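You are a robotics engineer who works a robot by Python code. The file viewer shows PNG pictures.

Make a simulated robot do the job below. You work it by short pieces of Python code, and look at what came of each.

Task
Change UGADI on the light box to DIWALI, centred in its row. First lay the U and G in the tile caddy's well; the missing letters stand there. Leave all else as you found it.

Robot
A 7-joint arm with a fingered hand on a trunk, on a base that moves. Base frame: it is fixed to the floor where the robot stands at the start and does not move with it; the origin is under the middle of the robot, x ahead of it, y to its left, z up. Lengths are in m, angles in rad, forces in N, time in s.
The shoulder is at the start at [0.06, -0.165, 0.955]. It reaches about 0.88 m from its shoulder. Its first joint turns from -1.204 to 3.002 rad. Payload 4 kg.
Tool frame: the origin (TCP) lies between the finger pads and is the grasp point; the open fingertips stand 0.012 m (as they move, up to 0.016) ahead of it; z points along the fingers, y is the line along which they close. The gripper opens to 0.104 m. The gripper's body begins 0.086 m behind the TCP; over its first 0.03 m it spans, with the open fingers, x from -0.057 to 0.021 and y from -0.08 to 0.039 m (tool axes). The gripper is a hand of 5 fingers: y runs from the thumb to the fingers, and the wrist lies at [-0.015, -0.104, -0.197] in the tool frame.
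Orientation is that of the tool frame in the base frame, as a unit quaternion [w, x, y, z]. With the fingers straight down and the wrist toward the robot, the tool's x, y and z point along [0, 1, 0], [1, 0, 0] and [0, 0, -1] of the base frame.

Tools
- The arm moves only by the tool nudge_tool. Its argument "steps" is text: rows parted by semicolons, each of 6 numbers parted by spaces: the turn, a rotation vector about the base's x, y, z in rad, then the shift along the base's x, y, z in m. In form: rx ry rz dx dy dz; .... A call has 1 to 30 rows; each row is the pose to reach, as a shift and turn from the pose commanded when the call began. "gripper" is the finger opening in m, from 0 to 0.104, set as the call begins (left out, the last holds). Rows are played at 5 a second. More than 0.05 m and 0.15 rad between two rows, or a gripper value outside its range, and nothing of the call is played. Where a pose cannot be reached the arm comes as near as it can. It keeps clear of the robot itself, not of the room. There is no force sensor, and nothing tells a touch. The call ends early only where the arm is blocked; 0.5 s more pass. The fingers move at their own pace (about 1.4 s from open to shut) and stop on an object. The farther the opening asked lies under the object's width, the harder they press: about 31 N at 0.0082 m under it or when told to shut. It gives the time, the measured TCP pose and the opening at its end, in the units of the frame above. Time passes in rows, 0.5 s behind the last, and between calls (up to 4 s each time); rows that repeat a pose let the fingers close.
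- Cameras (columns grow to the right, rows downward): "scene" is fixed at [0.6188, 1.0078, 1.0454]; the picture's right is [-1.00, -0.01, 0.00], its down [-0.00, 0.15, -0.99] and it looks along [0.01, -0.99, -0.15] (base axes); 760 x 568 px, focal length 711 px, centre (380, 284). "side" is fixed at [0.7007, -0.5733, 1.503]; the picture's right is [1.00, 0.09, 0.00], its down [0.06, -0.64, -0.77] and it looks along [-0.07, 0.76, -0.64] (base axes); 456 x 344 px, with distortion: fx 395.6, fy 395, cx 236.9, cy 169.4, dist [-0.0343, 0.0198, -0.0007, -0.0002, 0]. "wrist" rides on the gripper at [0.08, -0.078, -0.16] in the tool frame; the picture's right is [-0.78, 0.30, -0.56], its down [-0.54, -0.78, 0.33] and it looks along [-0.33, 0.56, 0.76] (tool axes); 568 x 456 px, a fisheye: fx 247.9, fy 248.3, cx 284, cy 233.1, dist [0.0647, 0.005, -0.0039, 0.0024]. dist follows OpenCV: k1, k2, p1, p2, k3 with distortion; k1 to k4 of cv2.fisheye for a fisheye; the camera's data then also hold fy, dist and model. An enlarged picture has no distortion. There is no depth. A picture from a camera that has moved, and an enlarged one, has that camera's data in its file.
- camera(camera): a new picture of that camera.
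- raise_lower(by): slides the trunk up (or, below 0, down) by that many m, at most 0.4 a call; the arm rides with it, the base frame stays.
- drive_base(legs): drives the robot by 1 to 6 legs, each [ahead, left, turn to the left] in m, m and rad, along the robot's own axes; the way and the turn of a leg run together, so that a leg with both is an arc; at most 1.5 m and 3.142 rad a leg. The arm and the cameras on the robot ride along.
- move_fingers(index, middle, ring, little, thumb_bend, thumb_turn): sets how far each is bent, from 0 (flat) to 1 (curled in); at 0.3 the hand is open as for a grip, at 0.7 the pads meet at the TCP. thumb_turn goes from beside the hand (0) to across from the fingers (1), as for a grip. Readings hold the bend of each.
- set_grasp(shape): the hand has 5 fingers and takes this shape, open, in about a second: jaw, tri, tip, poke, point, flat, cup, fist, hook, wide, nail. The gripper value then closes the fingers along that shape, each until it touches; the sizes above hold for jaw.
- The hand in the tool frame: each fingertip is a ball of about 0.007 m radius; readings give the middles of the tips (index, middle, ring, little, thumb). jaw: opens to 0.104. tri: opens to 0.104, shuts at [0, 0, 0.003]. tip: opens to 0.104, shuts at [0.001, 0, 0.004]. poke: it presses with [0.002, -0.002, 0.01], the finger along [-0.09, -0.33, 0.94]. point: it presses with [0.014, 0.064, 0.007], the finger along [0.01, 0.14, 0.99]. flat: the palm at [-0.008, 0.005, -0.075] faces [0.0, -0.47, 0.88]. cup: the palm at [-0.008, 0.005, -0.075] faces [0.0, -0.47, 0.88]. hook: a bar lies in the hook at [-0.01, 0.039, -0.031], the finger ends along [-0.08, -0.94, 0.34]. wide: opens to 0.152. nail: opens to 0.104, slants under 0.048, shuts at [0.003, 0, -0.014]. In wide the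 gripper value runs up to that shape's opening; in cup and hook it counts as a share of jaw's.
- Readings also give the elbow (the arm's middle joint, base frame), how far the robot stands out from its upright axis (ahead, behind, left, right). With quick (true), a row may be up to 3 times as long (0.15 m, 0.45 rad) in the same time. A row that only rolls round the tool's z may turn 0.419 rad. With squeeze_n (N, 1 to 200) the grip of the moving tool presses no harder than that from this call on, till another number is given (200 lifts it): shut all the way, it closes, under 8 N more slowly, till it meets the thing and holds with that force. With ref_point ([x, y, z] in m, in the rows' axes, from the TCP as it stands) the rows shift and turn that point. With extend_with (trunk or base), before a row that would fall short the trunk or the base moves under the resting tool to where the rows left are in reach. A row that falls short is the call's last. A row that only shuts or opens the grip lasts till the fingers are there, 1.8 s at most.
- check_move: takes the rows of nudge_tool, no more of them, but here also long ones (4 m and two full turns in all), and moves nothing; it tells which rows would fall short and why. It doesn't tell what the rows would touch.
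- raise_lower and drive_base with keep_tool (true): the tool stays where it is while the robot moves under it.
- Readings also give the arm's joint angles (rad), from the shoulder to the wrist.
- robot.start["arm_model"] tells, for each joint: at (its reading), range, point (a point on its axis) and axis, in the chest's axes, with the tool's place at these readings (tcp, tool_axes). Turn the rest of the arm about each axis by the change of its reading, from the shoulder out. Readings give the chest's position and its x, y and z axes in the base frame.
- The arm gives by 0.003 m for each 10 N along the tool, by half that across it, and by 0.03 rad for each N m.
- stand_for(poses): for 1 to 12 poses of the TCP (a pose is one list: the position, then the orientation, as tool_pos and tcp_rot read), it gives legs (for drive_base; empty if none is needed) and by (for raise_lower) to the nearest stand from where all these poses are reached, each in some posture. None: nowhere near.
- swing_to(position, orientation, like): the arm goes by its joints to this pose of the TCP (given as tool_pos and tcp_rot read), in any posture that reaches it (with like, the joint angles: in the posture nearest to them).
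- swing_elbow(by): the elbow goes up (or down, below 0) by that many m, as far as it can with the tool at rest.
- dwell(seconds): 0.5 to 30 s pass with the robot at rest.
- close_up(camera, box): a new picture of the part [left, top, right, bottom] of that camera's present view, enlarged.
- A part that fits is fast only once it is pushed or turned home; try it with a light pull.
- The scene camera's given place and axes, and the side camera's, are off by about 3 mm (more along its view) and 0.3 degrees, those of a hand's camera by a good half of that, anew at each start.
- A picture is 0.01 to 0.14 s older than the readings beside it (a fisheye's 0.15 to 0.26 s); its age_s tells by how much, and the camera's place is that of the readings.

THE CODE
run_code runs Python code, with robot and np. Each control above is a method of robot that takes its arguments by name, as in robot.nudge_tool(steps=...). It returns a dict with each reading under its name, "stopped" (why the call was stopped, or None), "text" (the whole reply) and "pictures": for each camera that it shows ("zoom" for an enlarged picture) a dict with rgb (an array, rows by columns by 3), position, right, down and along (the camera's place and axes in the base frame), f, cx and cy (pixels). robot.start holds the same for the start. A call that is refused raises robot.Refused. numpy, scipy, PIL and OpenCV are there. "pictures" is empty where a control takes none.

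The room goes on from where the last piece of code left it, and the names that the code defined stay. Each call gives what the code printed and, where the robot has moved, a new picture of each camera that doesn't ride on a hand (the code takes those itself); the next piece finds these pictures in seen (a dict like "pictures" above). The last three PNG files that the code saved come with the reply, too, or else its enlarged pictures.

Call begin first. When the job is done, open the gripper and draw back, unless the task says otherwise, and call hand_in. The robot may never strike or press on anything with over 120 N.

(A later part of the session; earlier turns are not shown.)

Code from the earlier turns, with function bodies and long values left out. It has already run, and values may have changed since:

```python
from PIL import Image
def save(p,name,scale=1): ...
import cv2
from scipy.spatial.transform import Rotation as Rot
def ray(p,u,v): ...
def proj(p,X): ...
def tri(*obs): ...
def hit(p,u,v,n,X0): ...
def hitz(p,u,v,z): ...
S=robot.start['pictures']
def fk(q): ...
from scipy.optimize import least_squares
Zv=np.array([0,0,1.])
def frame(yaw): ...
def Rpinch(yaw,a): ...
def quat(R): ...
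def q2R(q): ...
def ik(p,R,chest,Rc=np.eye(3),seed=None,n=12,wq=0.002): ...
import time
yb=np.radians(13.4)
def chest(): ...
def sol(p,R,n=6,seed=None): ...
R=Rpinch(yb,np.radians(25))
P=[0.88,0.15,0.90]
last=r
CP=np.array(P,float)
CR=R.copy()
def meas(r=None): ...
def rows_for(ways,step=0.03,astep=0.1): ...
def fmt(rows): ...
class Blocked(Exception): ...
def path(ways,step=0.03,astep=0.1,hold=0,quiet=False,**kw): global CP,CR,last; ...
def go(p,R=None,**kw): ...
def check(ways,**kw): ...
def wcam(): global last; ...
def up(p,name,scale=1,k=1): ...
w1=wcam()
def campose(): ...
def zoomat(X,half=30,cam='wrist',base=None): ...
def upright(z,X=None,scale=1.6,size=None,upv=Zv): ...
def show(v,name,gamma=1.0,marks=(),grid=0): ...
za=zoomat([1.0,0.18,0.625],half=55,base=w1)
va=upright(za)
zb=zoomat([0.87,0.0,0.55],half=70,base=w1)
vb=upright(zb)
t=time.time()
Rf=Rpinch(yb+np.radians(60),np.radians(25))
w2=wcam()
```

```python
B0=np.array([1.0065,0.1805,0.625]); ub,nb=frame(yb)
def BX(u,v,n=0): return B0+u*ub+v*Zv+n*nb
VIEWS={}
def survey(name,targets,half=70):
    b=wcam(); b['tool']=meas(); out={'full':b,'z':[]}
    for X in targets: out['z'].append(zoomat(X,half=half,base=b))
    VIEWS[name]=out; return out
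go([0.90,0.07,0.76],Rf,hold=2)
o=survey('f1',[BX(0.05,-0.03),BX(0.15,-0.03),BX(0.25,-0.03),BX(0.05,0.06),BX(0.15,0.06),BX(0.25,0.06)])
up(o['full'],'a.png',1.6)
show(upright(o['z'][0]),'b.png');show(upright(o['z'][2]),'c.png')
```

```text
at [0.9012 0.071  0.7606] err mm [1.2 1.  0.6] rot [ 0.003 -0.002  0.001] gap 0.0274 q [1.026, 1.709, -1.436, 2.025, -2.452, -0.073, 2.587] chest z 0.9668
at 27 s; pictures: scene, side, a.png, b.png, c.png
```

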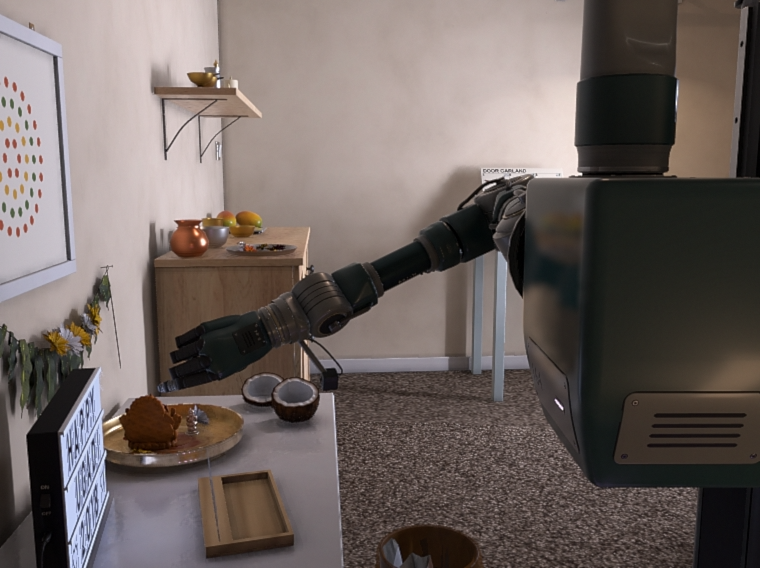

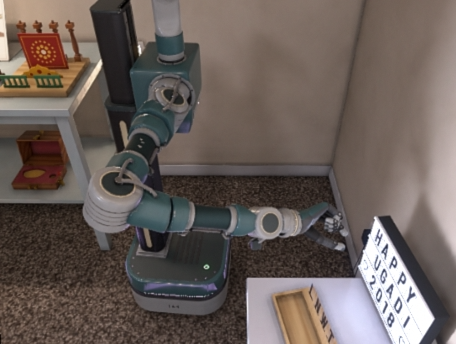

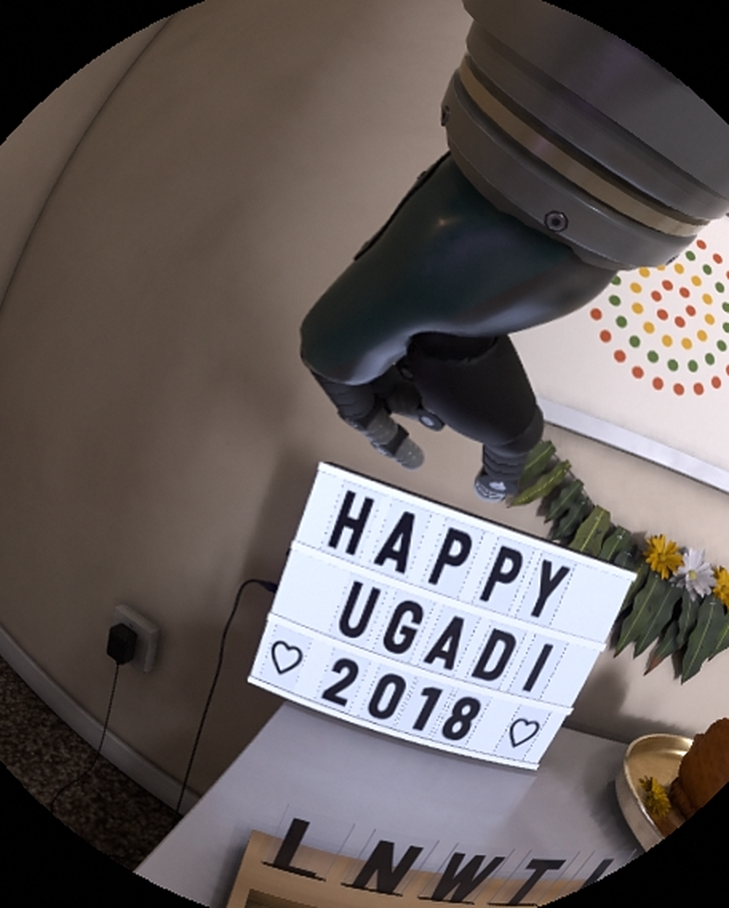

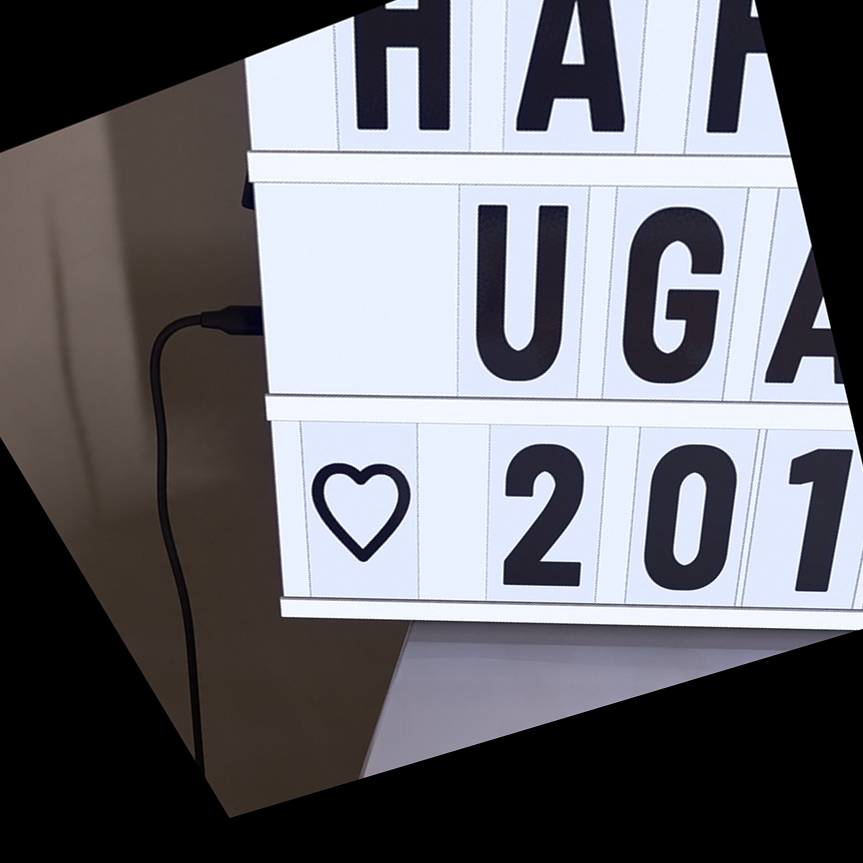

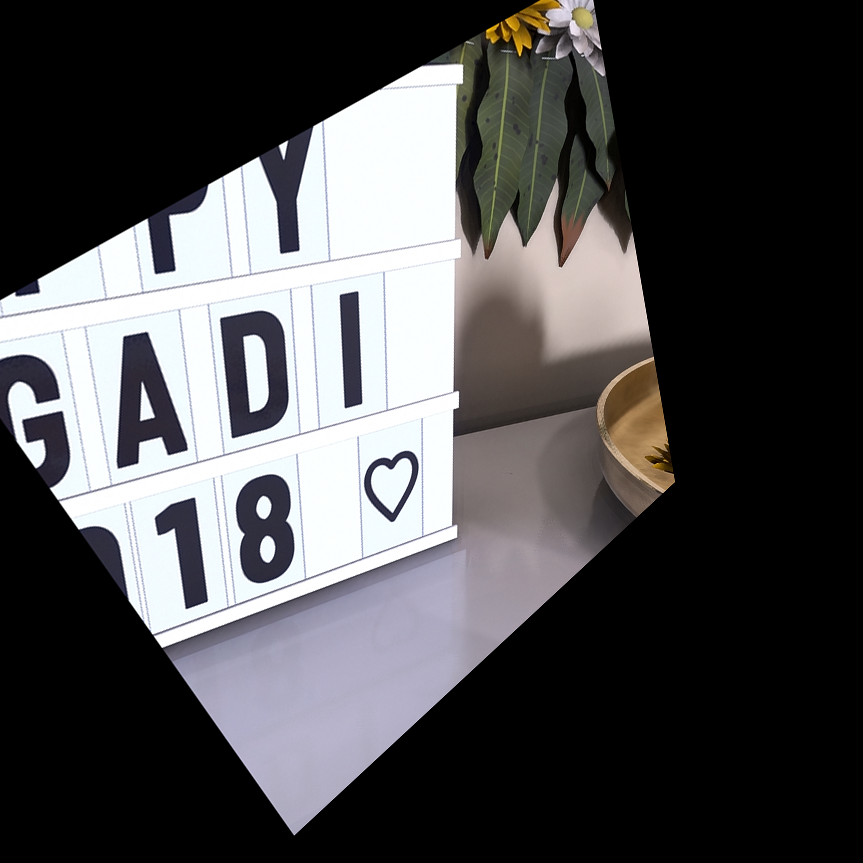

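```python
T6=[BX(0.06,-0.035),BX(0.15,-0.035),BX(0.24,-0.035),BX(0.06,0.045),BX(0.15,0.045),BX(0.24,0.045)]
d=np.radians
poses={'f2':([0.92,0.12,0.76],Rpinch(yb+d(35),d(25))),
       'f3':([0.95,0.02,0.79],Rpinch(yb+d(30),d(50))),
       'f4':([0.93,0.10,0.78],Rpinch(yb+d(25),d(5))),
       'f5':([0.93,0.17,0.76],Rpinch(yb+d(5),d(35)))}
for k,(p,R_) in poses.items():
    print(k,check([(p,R_)]).split('\n')[0])
    go(p,R_,hold=3)
    o=survey(k,T6,half=70)
ims=[np.rot90(VIEWS[k]['full']['rgb']) for k in poses]
Image.fromarray(np.hstack(ims).astype(np.uint8)).save('a.png')
```

```text
f2 every row is in reach
at [0.9194 0.1204 0.7616] err mm [-0.6  0.4  1.6] rot [-0.     0.004  0.003] gap 0.0274 q [0.066, 1.251, -0.298, 2.241, 0.112, -0.836, -0.103] chest z 0.9701
f3 every row is in reach
at [0.9499 0.0201 0.7909] err mm [-0.1  0.1  0.9] rot [-0.001  0.003  0.   ] gap 0.0274 q [0.428, 1.389, -0.346, 1.85, 1.117, -0.836, -0.552] chest z 0.9701
f4 every row is in reach
at [0.9293 0.0992 0.7795] err mm [-0.7 -0.8 -0.5] rot [-0.001 -0.003 -0.003] gap 0.0274 q [0.099, 1.065, -0.414, 2.196, -0.452, -1.005, -0.079] chest z 0.9701
f5 every row is in reach
at [0.9307 0.1703 0.7597] err mm [ 0.7  0.3 -0.3] rot [ 0.002  0.001 -0.003] gap 0.0274 q [0.464, 0.616, -0.464, 2.143, -0.148, -1.646, -0.202] chest z 0.9693
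at 37 s; pictures: scene, side, a.png
```

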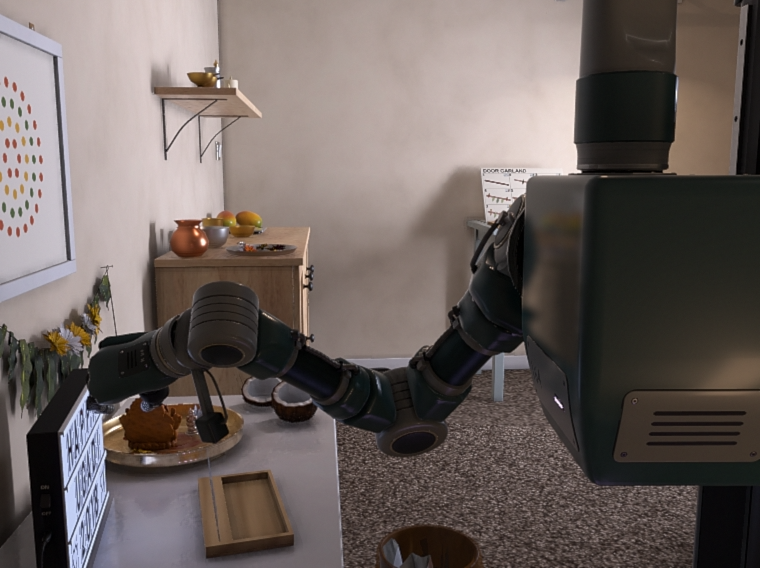

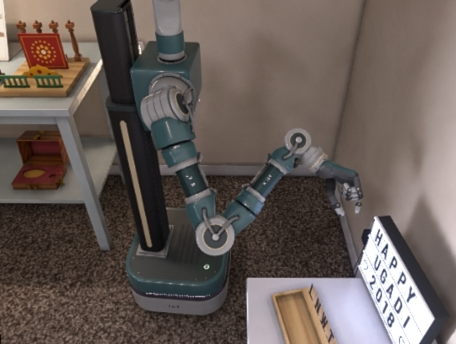

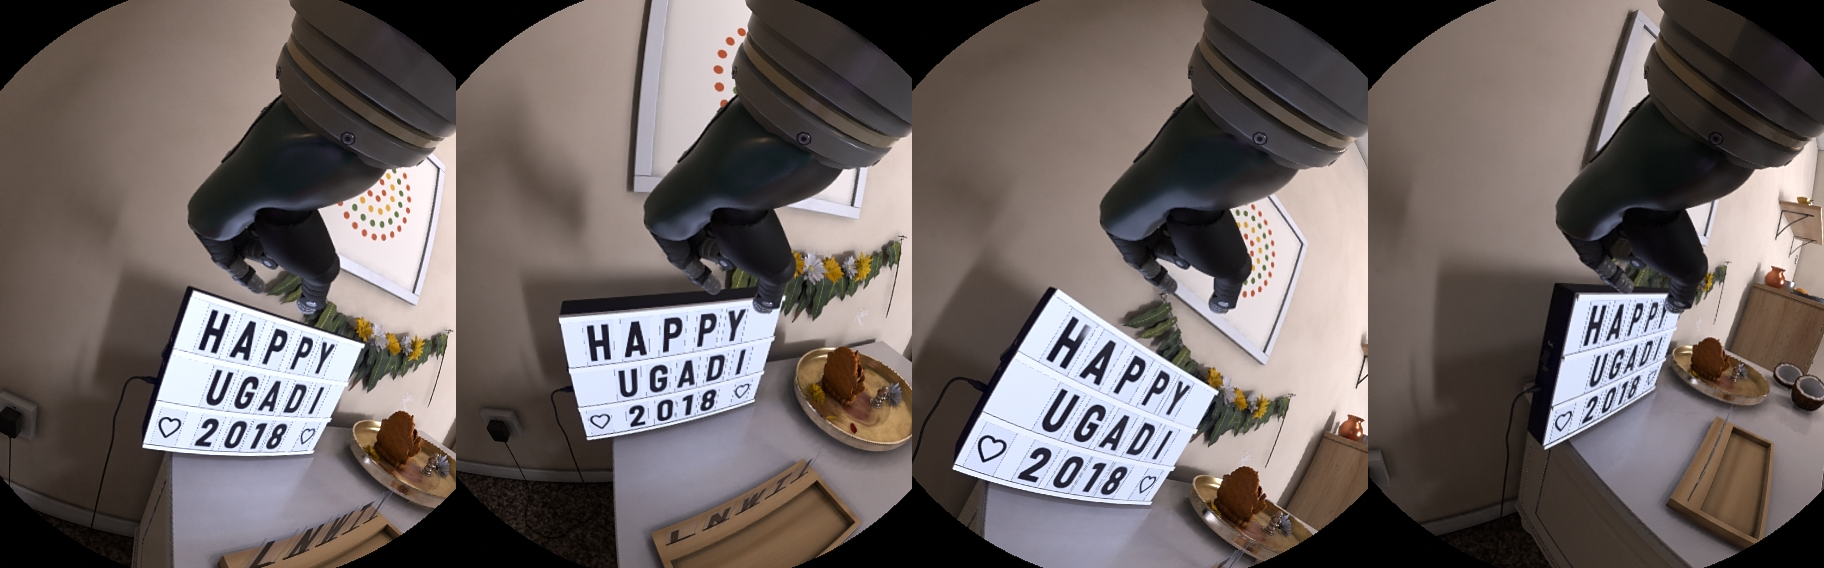

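```python
def projN(p,X):
    X=np.asarray(X,float)-p['position']
    c=X@np.array([p['right'],p['down'],p['along']]).T
    return np.stack([p['cx']+p['f']*c[...,0]/c[...,2],p['cy']+p.get('fy',p['f'])*c[...,1]/c[...,2]],-1)
PIXOFF=0.5  # pixel centre convention, tested below
def rect(z,O,U,V,u0,u1,v0,v1,res=0.00025):
    us=np.arange(u0,u1,res)+res/2; vs=np.arange(v1,v0,-res)-res/2
    X=O+us[None,:,None]*U+vs[:,None,None]*V
    m=(projN(z,X)-PIXOFF).astype(np.float32)
    im=cv2.remap(np.asarray(z['rgb']).astype(np.uint8),m[...,0],m[...,1],cv2.INTER_CUBIC if res<0.0002 else cv2.INTER_LINEAR)
    H,W=z['rgb'].shape[:2]
    ok=(m[...,0]>1)&(m[...,0]<W-2)&(m[...,1]>1)&(m[...,1]<H-2)
    return im,ok,us,vs
def mosaic(zs,*a,**k):
    acc=None
    for z in zs:
        im,ok,us,vs=rect(z,*a,**k)
        if acc is None: acc=np.zeros_like(im); got=np.zeros_like(ok)
        acc[ok&~got]=im[ok&~got]; got|=ok
    return acc
ims=[mosaic(VIEWS[k]['z'],B0,ub,Zv,-0.02,0.32,-0.125,0.125,res=0.0006) for k in ['f1','f2','f3','f4','f5']]
Image.fromarray(np.vstack([np.hstack(ims[:3]),np.hstack(ims[3:]+[ims[0]*0])])).save('a.png')
for z in VIEWS['f1']['z']: print(z['f'],z['cx'],z['cy'],z['along'],z['rgb'].shape)
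print(VIEWS['f1']['full']['along'])
```

```text
794.9 690.7 406.1 [ 0.955   0.2961 -0.0167] (568, 568, 3)
722.5 748.8 144.9 [ 0.955   0.2961 -0.0167] (568, 568, 3)
583.9 760.7 -37.3 [ 0.955   0.2961 -0.0167] (568, 568, 3)
933.1 487.3 321.8 [ 0.955   0.2961 -0.0167] (568, 568, 3)
848.2 581.4 36.0 [ 0.955   0.2961 -0.0167] (568, 568, 3)
705.4 640.7 -167.1 [ 0.955   0.2961 -0.0167] (568, 568, 3)
[ 0.955   0.2961 -0.0167]
at 37 s; pictures: a.png
```

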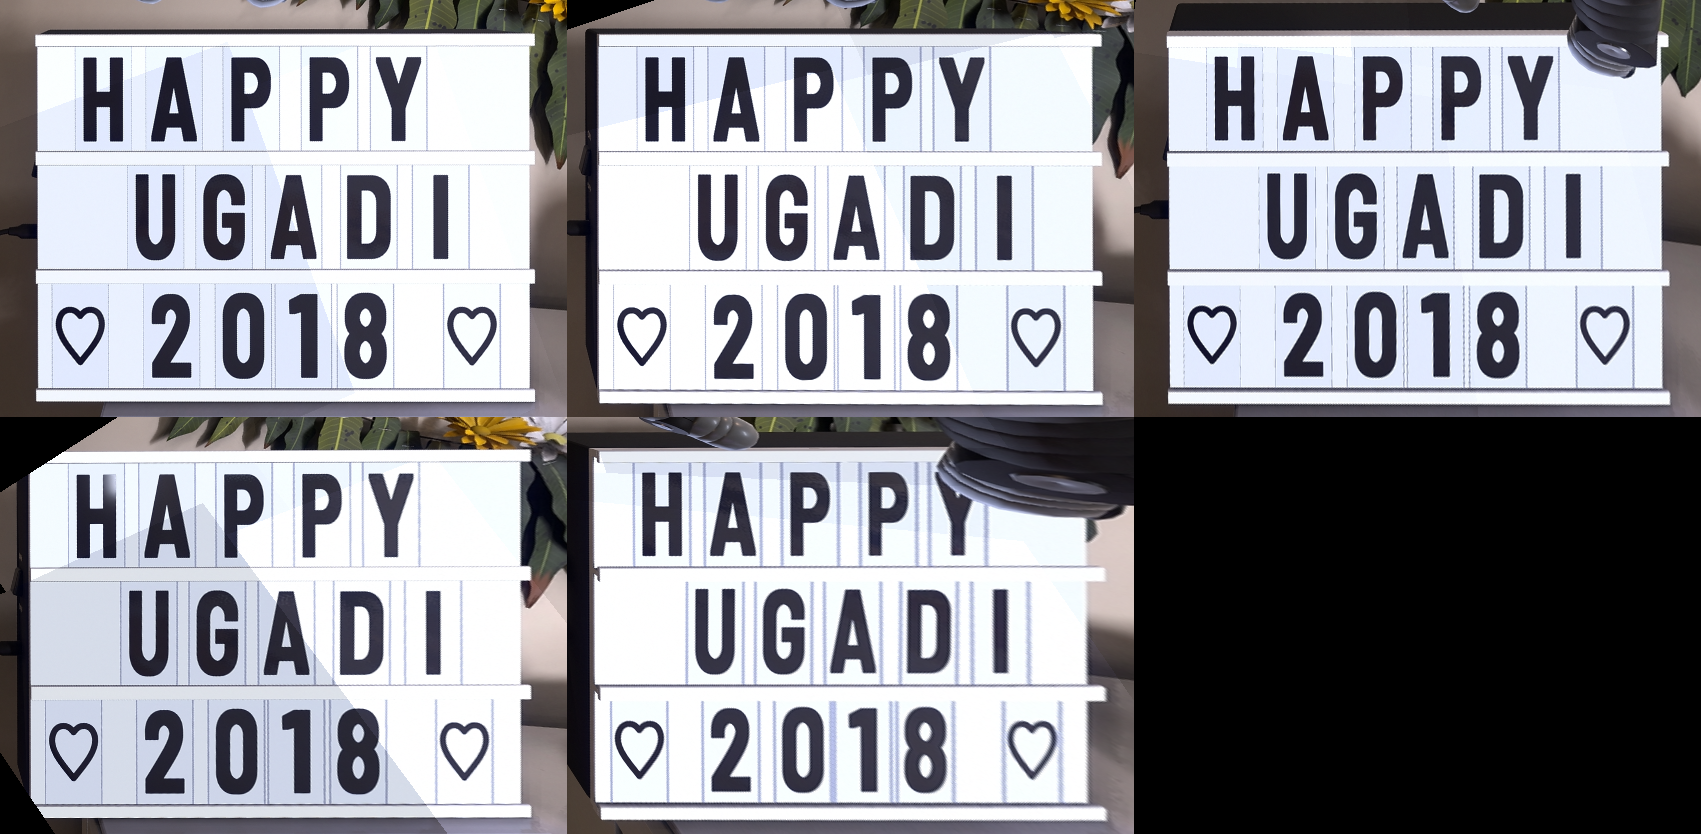

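```python
from scipy import ndimage as ndi
def orth(M):
    U_,_,Vt=np.linalg.svd(M); return U_@Vt
def camR(p): return orth(np.array([p['right'],p['down'],p['along']]).T)
def blobs(z,O,U,V,u0,u1,v0,v1,res=0.00025,thr=150,amin=150e-6,amax=1100e-6):
    im,ok,us,vs=rect(z,O,U,V,u0,u1,v0,v1,res=res)
    g=im.astype(float).mean(2)
    m=(g<thr)|~ok
    m=ndi.binary_opening(m,iterations=2)
    lab,n=ndi.label(m); out=[]
    for i,sl in enumerate(ndi.find_objects(lab)):
        mm=lab==i+1; A=mm.sum()*res*res
        if A<amin or A>amax: continue
        if (mm&~ok).any() or mm[0].any() or mm[-1].any() or mm[:,0].any() or mm[:,-1].any(): continue
        md=ndi.binary_dilation(mm,iterations=3)
        ring=ndi.binary_dilation(md,iterations=3)&~md&ok
        hi=np.median(g[ring]); lo=np.median(g[mm])
        wgt=np.clip(((hi-g)/(hi-lo)-0.3)/0.4,0,1)*md*ok
        yy,xx=np.nonzero(wgt); ww=wgt[yy,xx]
        out.append(((us[xx]*ww).sum()/ww.sum(),(vs[yy]*ww).sum()/ww.sum(),ww.sum()*res*res,np.ptp(us[xx]),np.ptp(vs[yy])))
    return out
names=['H','A1','P1','P2','Y','U','G','A','D','I','h1','2','0','1','8','h2']
px=[(103,99),(173,105),(248,90),(326,90),(398,92),(155,220),(223,217),(293,222),(367,217),(441,217),(80,332),(171,337),(243,336),(305,332),(365,336),(471,332)]
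L0={n_:np.array([-0.02+x*0.0006,0.125-y*0.0006]) for n_,(x,y) in zip(names,px)}
obs=[]
for k in ['f1','f2','f3','f4','f5']:
    for z in VIEWS[k]['z']:
        for b in blobs(z,B0,ub,Zv,-0.01,0.31,-0.115,0.115):
            dd={n_:np.hypot(b[0]-L0[n_][0],b[1]-L0[n_][1]) for n_ in names}; n_=min(dd,key=dd.get)
            if dd[n_]<0.012:
                X=B0+b[0]*ub+b[1]*Zv; dc=np.array([z['right'],z['down'],z['along']])@(X-z['position']); 
                obs.append((k,n_,dc/np.linalg.norm(dc),b,z['f']))
print(len(obs))
for n_ in ['H','A','0']:
    for o in obs:
        if o[1]==n_: print(o[0],n_,(np.array(o[3])*[1e3,1e3,1e6,1e3,1e3]).round(2))
```

```text
251
f1 H [ 41.94  65.37 860.94  23.75  50.5 ]
f2 H [ 38.96  65.35 868.14  23.75  50.5 ]
f3 H [ 40.37  65.89 864.87  24.    50.5 ]
f4 H [ 37.26  64.03 807.53  23.5   50.  ]
f5 H [ 37.04  66.62 858.21  24.    50.  ]
f5 H [ 37.04  66.65 858.46  24.    50.  ]
f5 H [ 37.06  66.61 859.19  24.    50.25]
f1 A [156.15  -7.92 809.73  27.5   50.25]
f1 A [156.14  -7.88 807.86  27.5   50.5 ]
f1 A [156.15  -7.88 812.47  27.5   50.5 ]
f2 A [153.66  -8.36 814.7   27.75  50.5 ]
f2 A [153.65  -8.35 817.43  27.75  50.5 ]
f2 A [153.65  -8.32 816.    27.75  50.5 ]
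f2 A [153.73  -8.33 821.56  27.75  50.5 ]
f2 A [153.66  -8.33 819.85  27.5   50.5 ]
f2 A [153.65  -8.37 817.7   27.5   50.5 ]
f3 A [154.91  -7.36 812.85  27.75  50.5 ]
f3 A [154.99  -7.32 815.08  27.5   50.5 ]
f3 A [154.92  -7.35 815.1   27.5   50.5 ]
f3 A [154.93  -7.44 815.54  27.5   50.25]
f3 A [154.89  -7.44 813.87  27.5   50.25]
f4 A [151.88  -7.4  800.94  27.5   50.25]
f4 A [151.94  -7.35 805.1   27.25  50.25]
f4 A [151.88  -7.39 806.93  27.25  50.25]
f5 A [151.55  -6.29 798.46  27.75  50.5 ]
f5 A [151.65  -6.36 806.3   27.75  50.5 ]
f5 A [151.61  -6.34 808.21  27.75  50.5 ]
f5 A [151.65  -6.34 807.59  27.75  50.5 ]
f5 A [151.64  -6.4  810.77  27.75  50.5 ]
f5 A [151.63  -6.3  809.77  27.75  50.5 ]
f1 0 [126.09 -76.49 933.22  25.    51.75]
f1 0 [126.1  -76.44 931.32  25.    51.75]
f2 0 [123.46 -77.15 939.2   25.25  52.  ]
f2 0 [123.44 -77.15 941.91  25.25  52.  ]
f3 0 [124.92 -75.89 932.01  25.    51.75]
f3 0 [124.99 -75.91 935.26  25.25  51.75]
f3 0 [124.92 -75.97 933.3   25.    51.75]
f4 0 [121.95 -75.75 926.01  25.    51.25]
f4 0 [121.92 -75.78 923.79  25.    51.5 ]
f5 0 [121.59 -74.76 922.79  25.5   51.75]
f5 0 [121.69 -74.84 927.8   25.25  51.75]
f5 0 [121.65 -74.82 930.37  25.5   51.75]
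at 37 s; pictures: none, as the robot has not moved
```

```python
# nominal mount (camera in tool frame)
Ms=[];ts=[]
for k in VIEWS:
    f_=VIEWS[k]['full']; p,Rt=f_['tool']; Ms.append(Rt.T@camR(f_)); ts.append(Rt.T@(f_['position']-p))
MR=orth(np.mean(Ms,0)); Mt=np.mean(ts,0); print(MR,Mt,np.std(ts,0))
def run_ba(obs,keys,sp=0.0003,sr=0.001):
    good=[o for o in obs if abs(o[3][2]/np.median([q[3][2] for q in obs if q[1]==o[1]])-1)<0.025]
    kk={k:i for i,k in enumerate(keys)}; nn={n_:i for i,n_ in enumerate(names)}
    vi=np.array([kk[o[0]] for o in good]); li=np.array([nn[o[1]] for o in good]); D=np.array([o[2] for o in good])
    cnt=np.array([sum(1 for q in good if q[0]==o[0] and q[1]==o[1]) for o in good])
    CRs=np.array([camR(VIEWS[k]['full']) for k in keys]); CPs=np.array([VIEWS[k]['full']['position'] for k in keys])
    def unpack(x):
        return x[:3],x[3:6],x[6],x[7],x[8],x[9:9+48].reshape(16,3),x[57:].reshape(-1,6)
    def f(x):
        dr,dt,yaw,tilt,off,L,E=unpack(x)
        u,n=frame(yaw); v=np.cos(tilt)*Zv+np.sin(tilt)*n; n2=np.cross(v,u)
        X=B0+off*n+L[:,:1]*u+L[:,1:2]*v+L[:,2:3]*n2
        Rc=CRs@Rot.from_rotvec(E[:,:3]).as_matrix()@Rot.from_rotvec(dr).as_matrix()
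        Pc=CPs+CRs@dt+E[:,3:]
        c=np.einsum('nij,ni->nj',Rc[vi],X[li]-Pc[vi]); c/=np.linalg.norm(c,axis=1)[:,None]
        return np.r_[((c-D)/0.00025/np.sqrt(cnt)[:,None]).ravel(),dr/0.004,dt/0.002,L[:,2]/0.0004,(E[:,:3]/sr).ravel(),(E[:,3:]/sp).ravel(),tilt/0.01]
    x0=np.r_[np.zeros(6),yb,0,0,np.array([[*L0[n_],0] for n_ in names]).ravel(),np.zeros(6*len(keys))]
    r=least_squares(f,x0,x_scale=1e-3,loss='soft_l1')
    cov=np.linalg.inv(r.jac.T@r.jac); sd_=np.sqrt(np.diag(cov))
    dr,dt,yaw,tilt,off,L,E=unpack(r.x)
    print('rms',np.sqrt(np.mean(r.fun[:3*len(good)]**2)),len(good))
    print('dr',dr,sd_[:3],'dt',dt*1e3,sd_[3:6]*1e3,'yaw',np.degrees(yaw),'tilt',np.degrees(tilt),'off',off,sd_[6:9])
    print((E*1e3).round(2))
    for n_,l in zip(names,L): print(n_,(l*1e3).round(2))
    return dr,dt,yaw,tilt,off,L,E
res=run_ba(obs,['f1','f2','f3','f4','f5'])
```

```text
[[-0.7762 -0.5344 -0.3347]
 [ 0.2952 -0.777   0.556 ]
 [-0.5572  0.3327  0.7608]] [ 0.0802 -0.0775 -0.1596] [0.0004 0.0005 0.0007]
rms 0.1523345528401413 239
dr [ 0.0016 -0.0021  0.0013] [0.0018 0.0017 0.0019] dt [ 0.0791 -1.2545  2.0485] [1.0037 0.8994 1.4696] yaw 13.26454728923279 tilt 0.018942917317236387 off 0.003829452888413243 [0.0027 0.0023 0.0008]
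[[-0.03  0.61  0.13 -0.17  0.94  0.27]
 [-0.33  2.48 -1.01  0.39 -0.46 -0.43]
 [ 0.84 -0.19  0.47  0.45  0.07  0.33]
 [-0.33 -1.56 -0.09 -0.42 -0.44 -0.06]
 [ 0.1  -0.64  0.34 -0.11  0.17 -0.12]]
H [39.12 64.23 -0.  ]
A1 [81.85 61.49  0.04]
P1 [126.07  68.88   0.04]
P2 [173.16  68.9    0.03]
Y [217.13  69.06   0.05]
U [70.6  -7.38 -0.12]
G [111.73  -7.1   -0.14]
A [153.88  -9.51   0.03]
D [198.59  -6.78  -0.14]
I [242.53  -6.78   0.03]
h1 [ 25.04 -75.85   0.06]
2 [ 80.23 -79.31   0.04]
0 [123.63 -78.53   0.05]
1 [162.24 -76.22   0.02]
8 [197.17 -78.52   0.01]
h2 [261.25 -75.73  -0.01]
at 37 s; pictures: none, as the robot has not moved
```

```python
dr,dt,yaw_b,tilt_b,off_b,LC,E=res
ub,nb=frame(yaw_b); B0=B0+off_b*nb; yb=yaw_b
RB=np.c_[ub,Zv,nb]   # box coords (u,v,n); left-handed, used only as a linear map
def toB(X): return (np.asarray(X)-B0)@RB
def BX(u,v,n=0): return B0+u*ub+v*Zv+n*nb
DR=Rot.from_rotvec(dr).as_matrix(); DT=dt.copy()
def withpose(z,Rc,Pc):
    y=dict(z); y['right'],y['down'],y['along']=Rc.T; y['position']=Pc.copy(); return y
def nominal(z): 
    Rc=camR(z); return Rc@DR, z['position']+Rc@DT
for i,k in enumerate(['f1','f2','f3','f4','f5']):
    f_=VIEWS[k]['full']; Rc=camR(f_)@Rot.from_rotvec(E[i,:3]).as_matrix()@DR; Pc=f_['position']+camR(f_)@DT+E[i,3:]
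    VIEWS[k]['c']=[withpose(z,Rc,Pc) for z in VIEWS[k]['z']]
# template: average of normalised darkness from frontal views
TRES=0.0001; TU0,TU1,TV0,TV1=-0.005,0.305,-0.115,0.115
acc=0;wsum=0
for k in ['f1','f2','f3']:
    for z in VIEWS[k]['c']:
        im,ok,us,vs=rect(z,B0,ub,Zv,TU0,TU1,TV0,TV1,res=TRES)
        g=im.astype(np.float32).mean(2)
        hi=np.percentile(g[ok],70); lo=np.percentile(g[ok],5)
        dk=np.clip((hi-g)/(hi-max(lo,35)),0,1)
        wv=ok.astype(np.float32)
        if k=='f3': wv[:600,2300:]=0
        acc=acc+dk*wv; wsum=wsum+wv
TD=acc/np.maximum(wsum,1e-3)
Image.fromarray((255*(1-TD)).astype(np.uint8)).resize((1550,1150),Image.LANCZOS).save('a.png')
go(BX(-0.045,0.03,-0.03),Rpinch(yb,d(25)),hold=3)
o=survey('e1',[BX(0.0,0.03),BX(0.0,-0.04),BX(0.08,-0.04),BX(0.18,-0.04),BX(0.05,0.06)],half=48)
up(o['full'],'b.png',1.6)
```

```text
at [0.9693 0.2193 0.6527] err mm [-1.4  1.  -2.3] rot [0.001 0.002 0.004] gap 0.0274 q [0.457, 0.431, -0.733, 1.766, -0.569, -1.513, 0.0] chest z 0.968
at 39 s; pictures: scene, side, a.png, b.png
```

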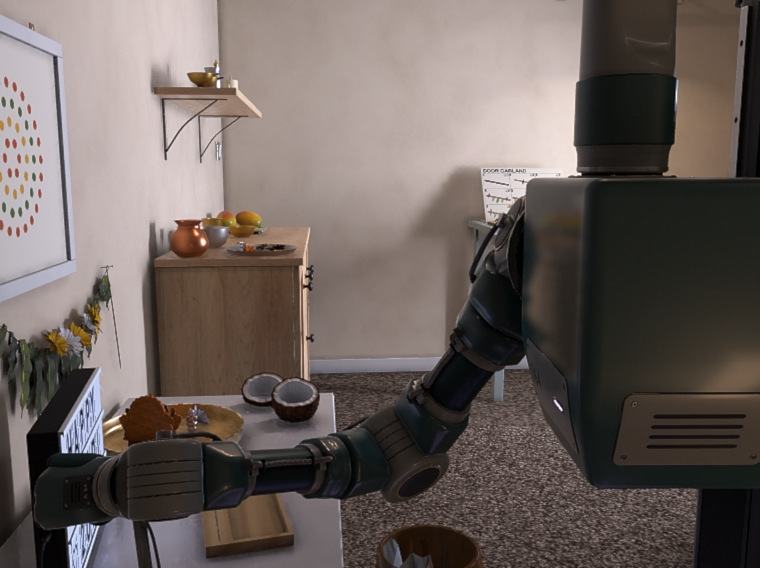

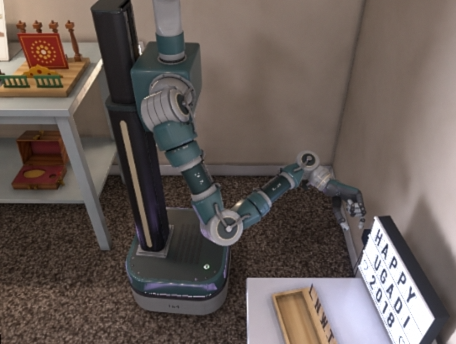

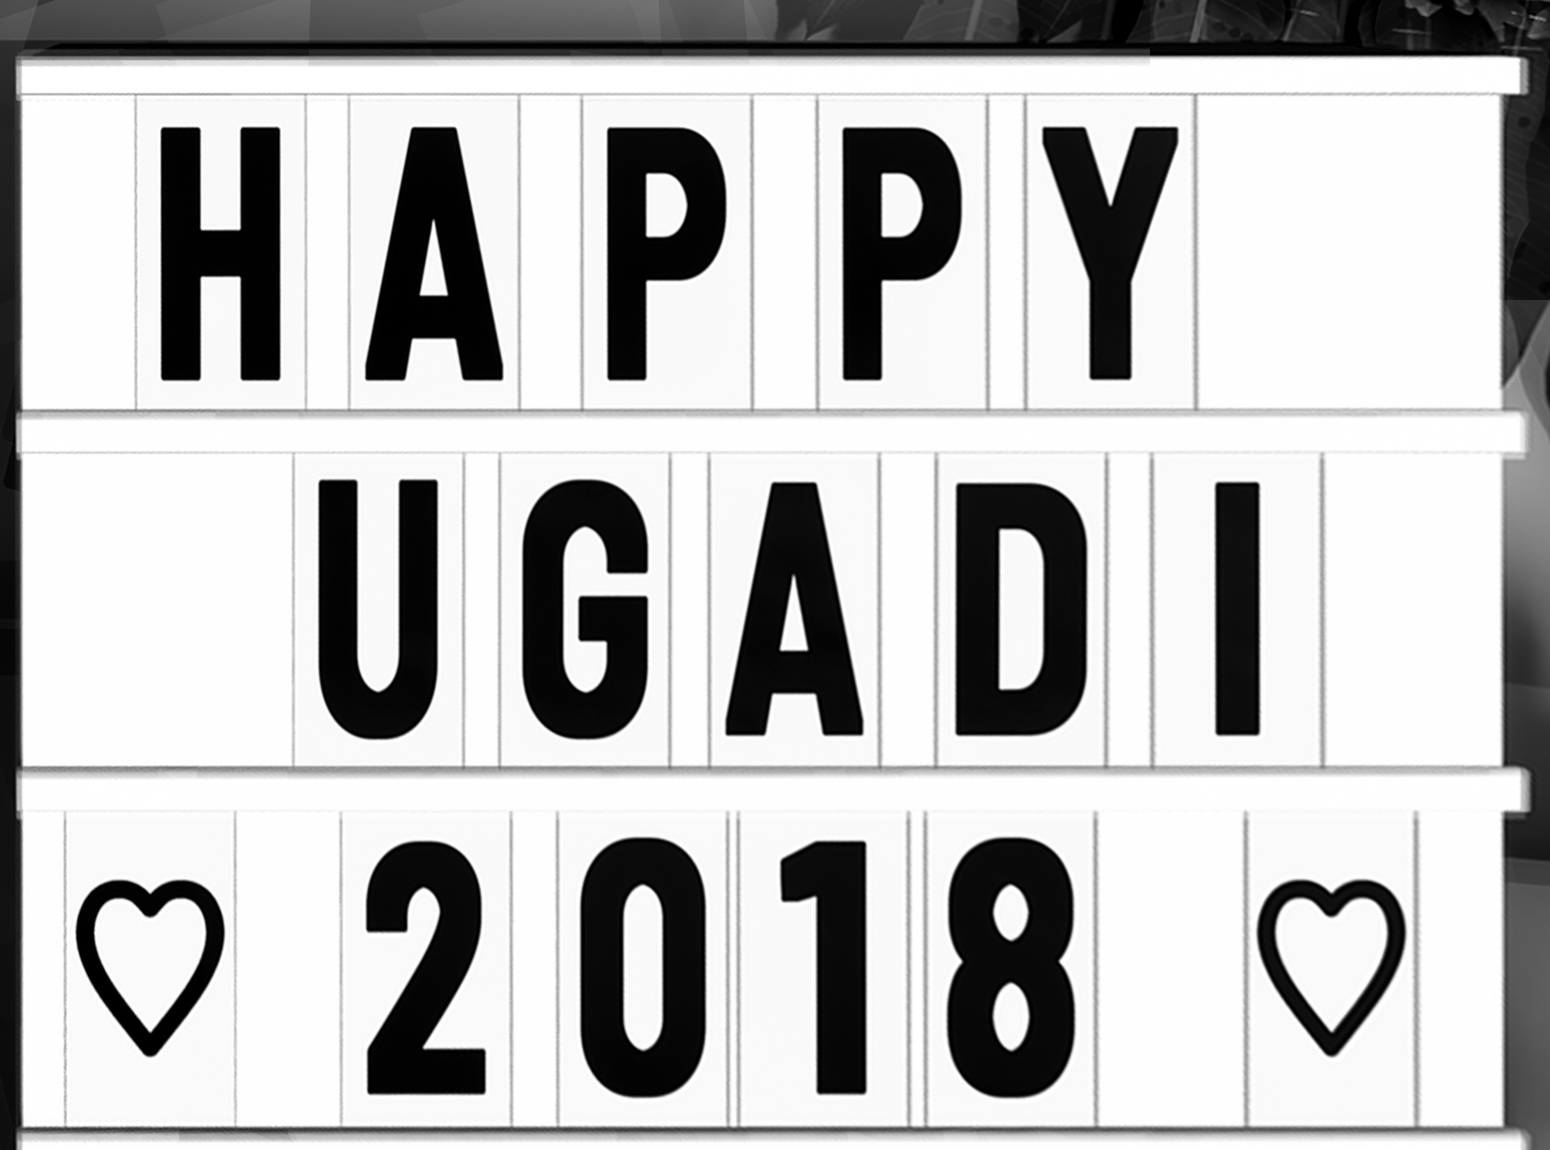

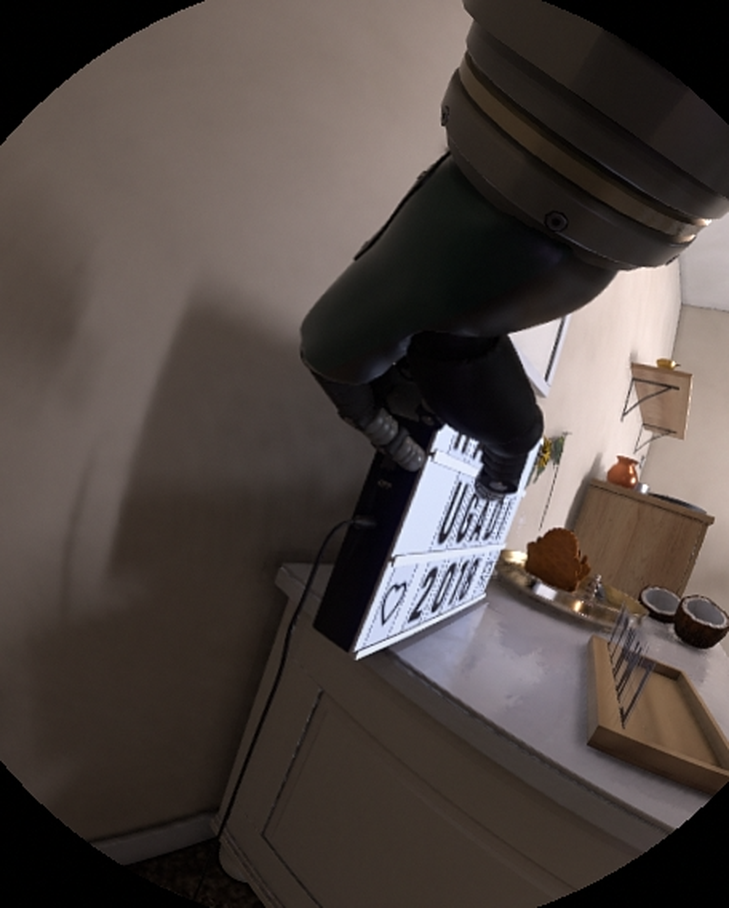

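```python
import pickle
TUS=np.arange(TU0,TU1,TRES)+TRES/2; TVS=np.arange(TV1,TV0,-TRES)-TRES/2
def contour_pts(D,us,vs,box,spacing=0.001):
    res=us[1]-us[0]
    iu=(us>box[0])&(us<box[1]); iv=(vs>box[2])&(vs<box[3])
    sub=ndi.gaussian_filter(D[np.ix_(iv,iu)].astype(np.float32),1.0); uu=us[iu]; vv=vs[iv]
    m=ndi.binary_opening(sub>0.5,iterations=3).astype(np.uint8)
    cs,_=cv2.findContours(m,cv2.RETR_LIST,cv2.CHAIN_APPROX_NONE)
    gy,gx=np.gradient(ndi.gaussian_filter(sub,3.0)); P=[];N=[]
    st=max(1,int(spacing/res))
    for c in cs:
        c=c[:,0,:].astype(float)
        if len(c)<80: continue
        g=np.stack([ndi.map_coordinates(gx,[c[:,1],c[:,0]],order=1),ndi.map_coordinates(gy,[c[:,1],c[:,0]],order=1)],1)
        nrm=-g/np.maximum(np.linalg.norm(g,axis=1),1e-9)[:,None]
        for i in range(0,len(c),st):
            if nrm[(i+7)%len(c)]@nrm[(i-7)%len(c)]<0.9: continue
            if c[i].min()<3 or c[i,0]>sub.shape[1]-4 or c[i,1]>sub.shape[0]-4: continue
            s=np.linspace(-4,4,33); val=ndi.map_coordinates(sub,[c[i,1]+s*nrm[i,1],c[i,0]+s*nrm[i,0]],order=1)
            j=np.nonzero((val[:-1]>=0.5)&(val[1:]<0.5))[0]
            if len(j)!=1: continue
            j=j[0]; s0=s[j]+(val[j]-0.5)/(val[j]-val[j+1])*(s[1]-s[0]); q=c[i]+s0*nrm[i]
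            P.append([uu[0]+q[0]*res,vv[0]-q[1]*res]);N.append([nrm[i,0],-nrm[i,1]])
    return np.array(P),np.array(N)
rowv={0:0.0650,1:-0.0068,2:-0.0785}
tileu={'H':221,'A1':434,'P1':667,'P2':902.5,'Y':1110.5,'U':378.5,'G':585,'A':794.5,'D':1021.5,'I':1237.5,'h1':150.5,'2':426,'0':643,'1':824,'8':1011,'h2':1331.5}
tileu={k:TU0+x*0.0002 for k,x in tileu.items()}
rowof={n_:(0 if i<5 else 1 if i<10 else 2) for i,n_ in enumerate(names)}
CT={n_:contour_pts(TD,TUS,TVS,(tileu[n_]-0.0162,tileu[n_]+0.0162,rowv[rowof[n_]]-0.029,rowv[rowof[n_]]+0.029)) for n_ in names}
fixed=[n_ for n_ in names if rowof[n_]!=1]
FP=np.vstack([CT[n_][0] for n_ in fixed]);FN=np.vstack([CT[n_][1] for n_ in fixed]); print(len(FP))
def gray(z):
    if 'g' not in z: z['g']=ndi.gaussian_filter(np.asarray(z['rgb']).astype(np.float32).mean(2),0.7)
    return z['g']
def edges(z,O,U,V,P,N,rng,mincon=60,ratio=0.6):
    X=O+P[:,:1]*U+P[:,1:]*V; Nw=N[:,:1]*U+N[:,1:]*V; Tw=-N[:,1:]*U+N[:,:1]*V
    q=projN(z,X); t=projN(z,X+1e-4*Tw)-q; t/=np.linalg.norm(t,axis=1)[:,None]
    m=np.stack([t[:,1],-t[:,0]],1); dn=projN(z,X+1e-4*Nw)-q; m*=np.sign((m*dn).sum(1))[:,None]
    H,W=z['rgb'].shape[:2]; mg=rng+5
    ok=(q[:,0]>mg)&(q[:,0]<W-mg)&(q[:,1]>mg)&(q[:,1]<H-mg)&((X-z['position'])@z['along']>0.02)
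    idx=np.nonzero(ok)[0]
    if len(idx)==0: return idx,np.zeros((0,2)),np.zeros((0,2))
    q=q[idx];m=m[idx]; s=np.arange(-rng-3,rng+3.01,0.25)
    S_=q[:,None,:]+s[None,:,None]*m[:,None,:]-PIXOFF
    val=ndi.map_coordinates(gray(z),[S_[...,1],S_[...,0]],order=1)
    g=ndi.gaussian_filter1d(val,2.5,axis=1,order=1); g2=g*np.exp(-0.5*(s/(1.5*rng))**2); g2[:,:12]=-1; g2[:,-12:]=-1
    j=g2.argmax(1); j=np.clip(j,12,len(s)-13); ar=np.arange(len(j))
    lo=val[ar,j-11];hi=val[ar,j+11]
    a,b,c=g[ar,j-1],g[ar,j],g[ar,j+1]; dl=np.clip(0.5*(a-c)/np.minimum(a-2*b+c,-1e-6),-1,1)
    good=(hi-lo>mincon)&(lo<ratio*hi)&(j>12)&(j<len(s)-13)
    qq=q+(s[j]+dl*0.25)[:,None]*m
    return idx[good],qq[good],m[good]
def fitplane(zs,O,U,V,P,N,rngs=(14,8,4,3,2),prior=(0.02,0.005),verbose=False,**kw):
    O=O.copy();U=U.copy();V=V.copy(); O0,U0,V0=O.copy(),U.copy(),V.copy(); pc=P.mean(0); x=np.zeros(7)
    def fr(x):
        Rm=Rot.from_rotvec(x[:3]).as_matrix(); U=Rm@U0;V=Rm@V0
        return O0+pc[0]*U0+pc[1]*V0+x[3:6]-pc[0]*U-pc[1]*V,U,V
    for rng in rngs:
        O,U,V=fr(x); ee=[(z,)+edges(z,O,U,V,P,N,rng,**kw) for z in zs]; ee=[e for e in ee if len(e[1])]
        if not ee: raise RuntimeError('no edges')
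        def f(x):
            O,U,V=fr(x); out=[]
            for z,i,q,m in ee:
                out.append((((projN(z,O+P[i,:1]*U+P[i,1:]*V)-q)*m).sum(1)+x[6])/0.3)
            return np.r_[np.concatenate(out),x[:3]/prior[0],x[3:6]/prior[1],x[6]/0.5]
        r=least_squares(f,x,x_scale=[1e-3]*6+[0.3],loss='cauchy',f_scale=max(1,rng/3)); x=r.x
    rr=r.fun[:-7]*0.3; inl=np.abs(rr)<0.8
    sdv=np.sqrt(np.diag(np.linalg.inv(r.jac.T@r.jac)))
    info={'n':int(inl.sum()),'of':len(rr),'rms':float(np.sqrt(np.mean(rr[inl]**2))),'bias':x[6],'x':x,'sd':sdv}
    if verbose: print('fit n %d/%d rms %.2f bias %.2f'%(info['n'],info['of'],info['rms'],x[6]),'drot',(x[:3]*1e3).round(1),'dpos',(x[3:6]*1e3).round(2),'sd',(sdv[:6]*1e3).round(2))
    return fr(x)+(info,)
HE=[]
def locate(zs,verbose=True,P=None,N=None,**kw):
    Rc,Pc=nominal(zs[0]); zz=[withpose(z,Rc,Pc) for z in zs]
    O,U,V,info=fitplane(zz,B0,ub,Zv,FP if P is None else P,FN if N is None else N,verbose=verbose,prior=(0.01,0.003),**kw)
    A=np.c_[ub,Zv,np.cross(ub,Zv)]@np.c_[U,V,np.cross(U,V)].T
    Rc2=A@Rc;Pc2=B0+A@(Pc-O)
    if info['n']>200: HE.append((camR(zs[0]),zs[0]['position'].copy(),Rc2,Pc2,info['n'],STAND))
    return [withpose(z,Rc2,Pc2) for z in zz],info
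STAND=0
for k in ['f1','f2','f3','f4','f5','e1']:
    VIEWS[k]['c'],info=locate(VIEWS[k]['z'])
zs=VIEWS['e1']['c']
im=mosaic(zs,BX(-0.0007,0,0),-nb,Zv,-0.045,0.01,-0.06,0.05,res=0.0001)
Image.fromarray((255*(im/255.)**0.6).astype(np.uint8)).save('a.png')
show(upright(zs[0]),'b.png',0.7);show(upright(zs[1]),'c.png',0.7)
```

```text
1974
fit n 5173/5173 rms 0.08 bias 0.01 drot [-0.1  0.2  0.4] dpos [ 0.1  -1.05 -0.45] sd [0.03 0.1  0.09 0.01 0.   0.01]
fit n 6520/6520 rms 0.06 bias -0.01 drot [ 1.3  3.  -0.7] dpos [-0.75  0.47 -0.43] sd [0.03 0.06 0.06 0.01 0.01 0.01]
fit n 7292/7292 rms 0.10 bias 0.01 drot [-0.7 -0.4 -0.6] dpos [-0.48 -0.41 -0.24] sd [0.03 0.05 0.05 0.01 0.   0.01]
fit n 5388/5388 rms 0.08 bias -0.01 drot [-0.5 -0.7  0.9] dpos [0.73 0.65 0.39] sd [0.03 0.07 0.06 0.01 0.01 0.01]
fit n 8795/8826 rms 0.07 bias -0.04 drot [-0.6  0.2  0.1] dpos [ 0.27 -0.31  0.3 ] sd [0.04 0.05 0.04 0.01 0.01 0.01]
fit n 2814/2814 rms 0.11 bias -0.02 drot [ 1.1  0.3 -0.2] dpos [ 0.43 -0.07 -0.79] sd [0.07 0.07 0.04 0.02 0.03 0.01]
at 39 s; pictures: a.png, b.png, c.png
```

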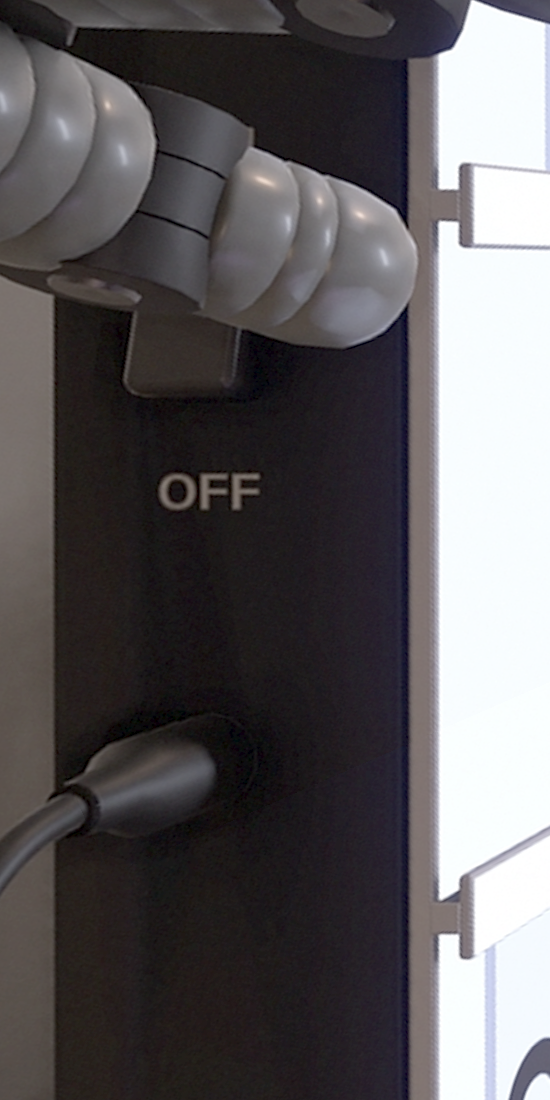

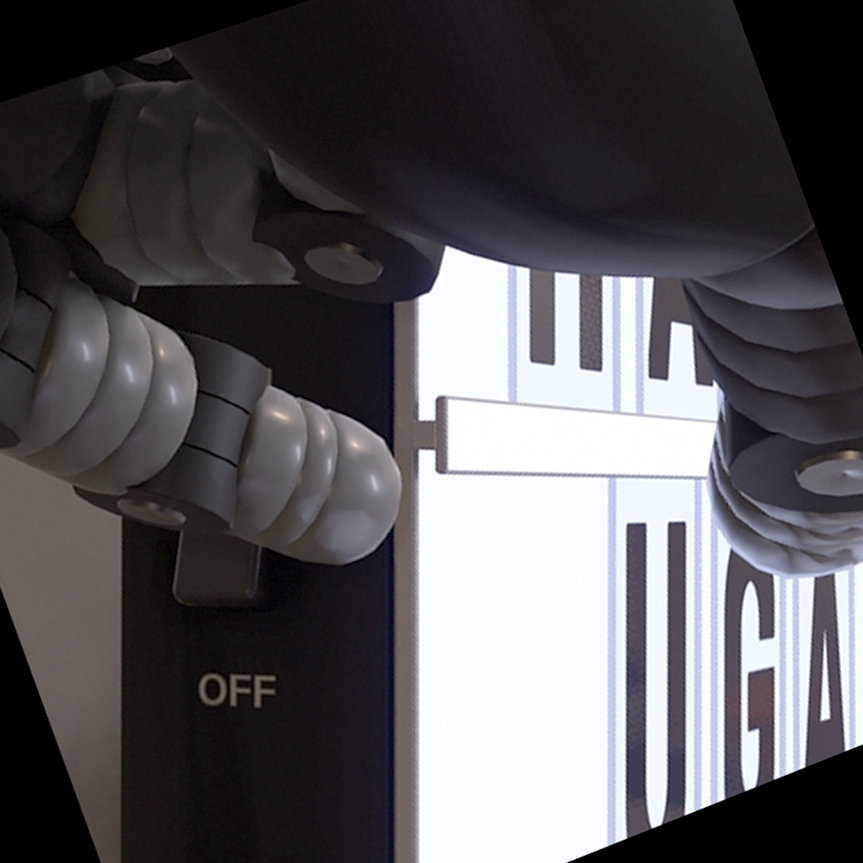

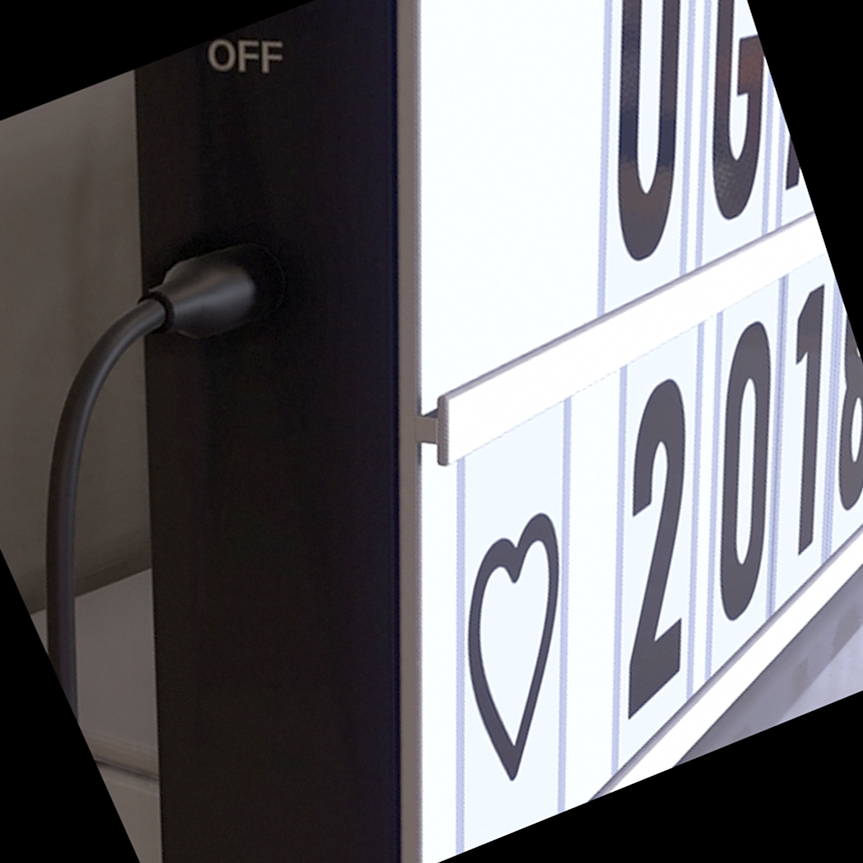

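```python
def gridim(im,x0,x1,y0,y1,res,step=0.001,lab=0.002):
    im=np.ascontiguousarray(im).copy(); H,W=im.shape[:2]
    for k in range(int(np.ceil(x0/step)),int(np.floor(x1/step))+1):
        x=int(round((k*step-x0)/res-0.5)); cv2.line(im,(x,0),(x,10),(0,200,0),1); cv2.line(im,(x,H-10),(x,H),(0,200,0),1)
        if k%int(round(lab/step))==0: cv2.putText(im,'%g'%round(k*step*1e3,2),(x-8,22),0,0.38,(255,0,0),1)
    for k in range(int(np.ceil(y0/step)),int(np.floor(y1/step))+1):
        y=int(round((y1-k*step)/res-0.5)); cv2.line(im,(0,y),(10,y),(0,200,0),1)
        if k%int(round(lab/step))==0: cv2.putText(im,'%g'%round(k*step*1e3,2),(12,y+4),0,0.38,(255,0,0),1)
    return im
zac,_=locate([za])
def endcrop(zs,u,v0,v1,res=0.00004,n0=-0.007,n1=0.007):
    im=mosaic(zs,BX(u,0,0),nb,Zv,n0,n1,v0,v1,res=res); return gridim(im,n0,n1,v0,v1,res)
rowsim=[]
for v0,v1 in [(0.022,0.036),(-0.050,-0.036)]:
    rowsim.append(np.hstack([endcrop(zs_,-0.0007,v0,v1) for zs_ in [VIEWS['e1']['c'],zac,VIEWS['f5']['c'],VIEWS['f4']['c']]]))
Image.fromarray(np.vstack(rowsim)).save('a.png')
for zs_ in [VIEWS['e1']['c'],zac,VIEWS['f5']['c'],VIEWS['f4']['c'],VIEWS['f1']['c']]: print(toB(zs_[0]['position']))
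# tile edge profiles
import matplotlib; matplotlib.use('Agg')
import matplotlib.pyplot as plt
fig,ax=plt.subplots(2,2,figsize=(14,8))
for k in ['e1','f5','f4','f2','f1']:
    for a_,(ua,ub_) in zip(ax.ravel(),[(0.047,0.061),(0.083,0.101),(0.125,0.142),(0.165,0.186)]):
        im=mosaic(VIEWS[k]['c'],B0,ub,Zv,ua,ub_,-0.0365,-0.034,res=0.00005).astype(float)[...,0].mean(0)
        a_.plot((ua+(np.arange(len(im))+.5)*0.00005)*1e3,im,label=k); a_.grid(True)
ax[0,0].legend(); plt.tight_layout(); plt.savefig('b.png')
print({k:round(v*1e3,2) for k,v in tileu.items()})
```

```text
fit n 914/929 rms 0.08 bias -0.03 drot [ 1.1  0.8 -0.2] dpos [-0.82 -0.87 -0.63] sd [0.12 0.15 0.11 0.04 0.05 0.02]
[-0.2225  0.0227 -0.1075]
[-0.247   0.0522 -0.1932]
[-0.1765  0.16   -0.1696]
[-0.0569  0.0879 -0.2366]
[ 0.059   0.13   -0.3229]
Traceback (most recent call last):
  File "code20", line 20, in <module>
    import matplotlib; matplotlib.use('Agg')
    ^^^^^^^^^^^^^^^^^
ModuleNotFoundError: No module named 'matplotlib'
at 39 s; pictures: a.png
```

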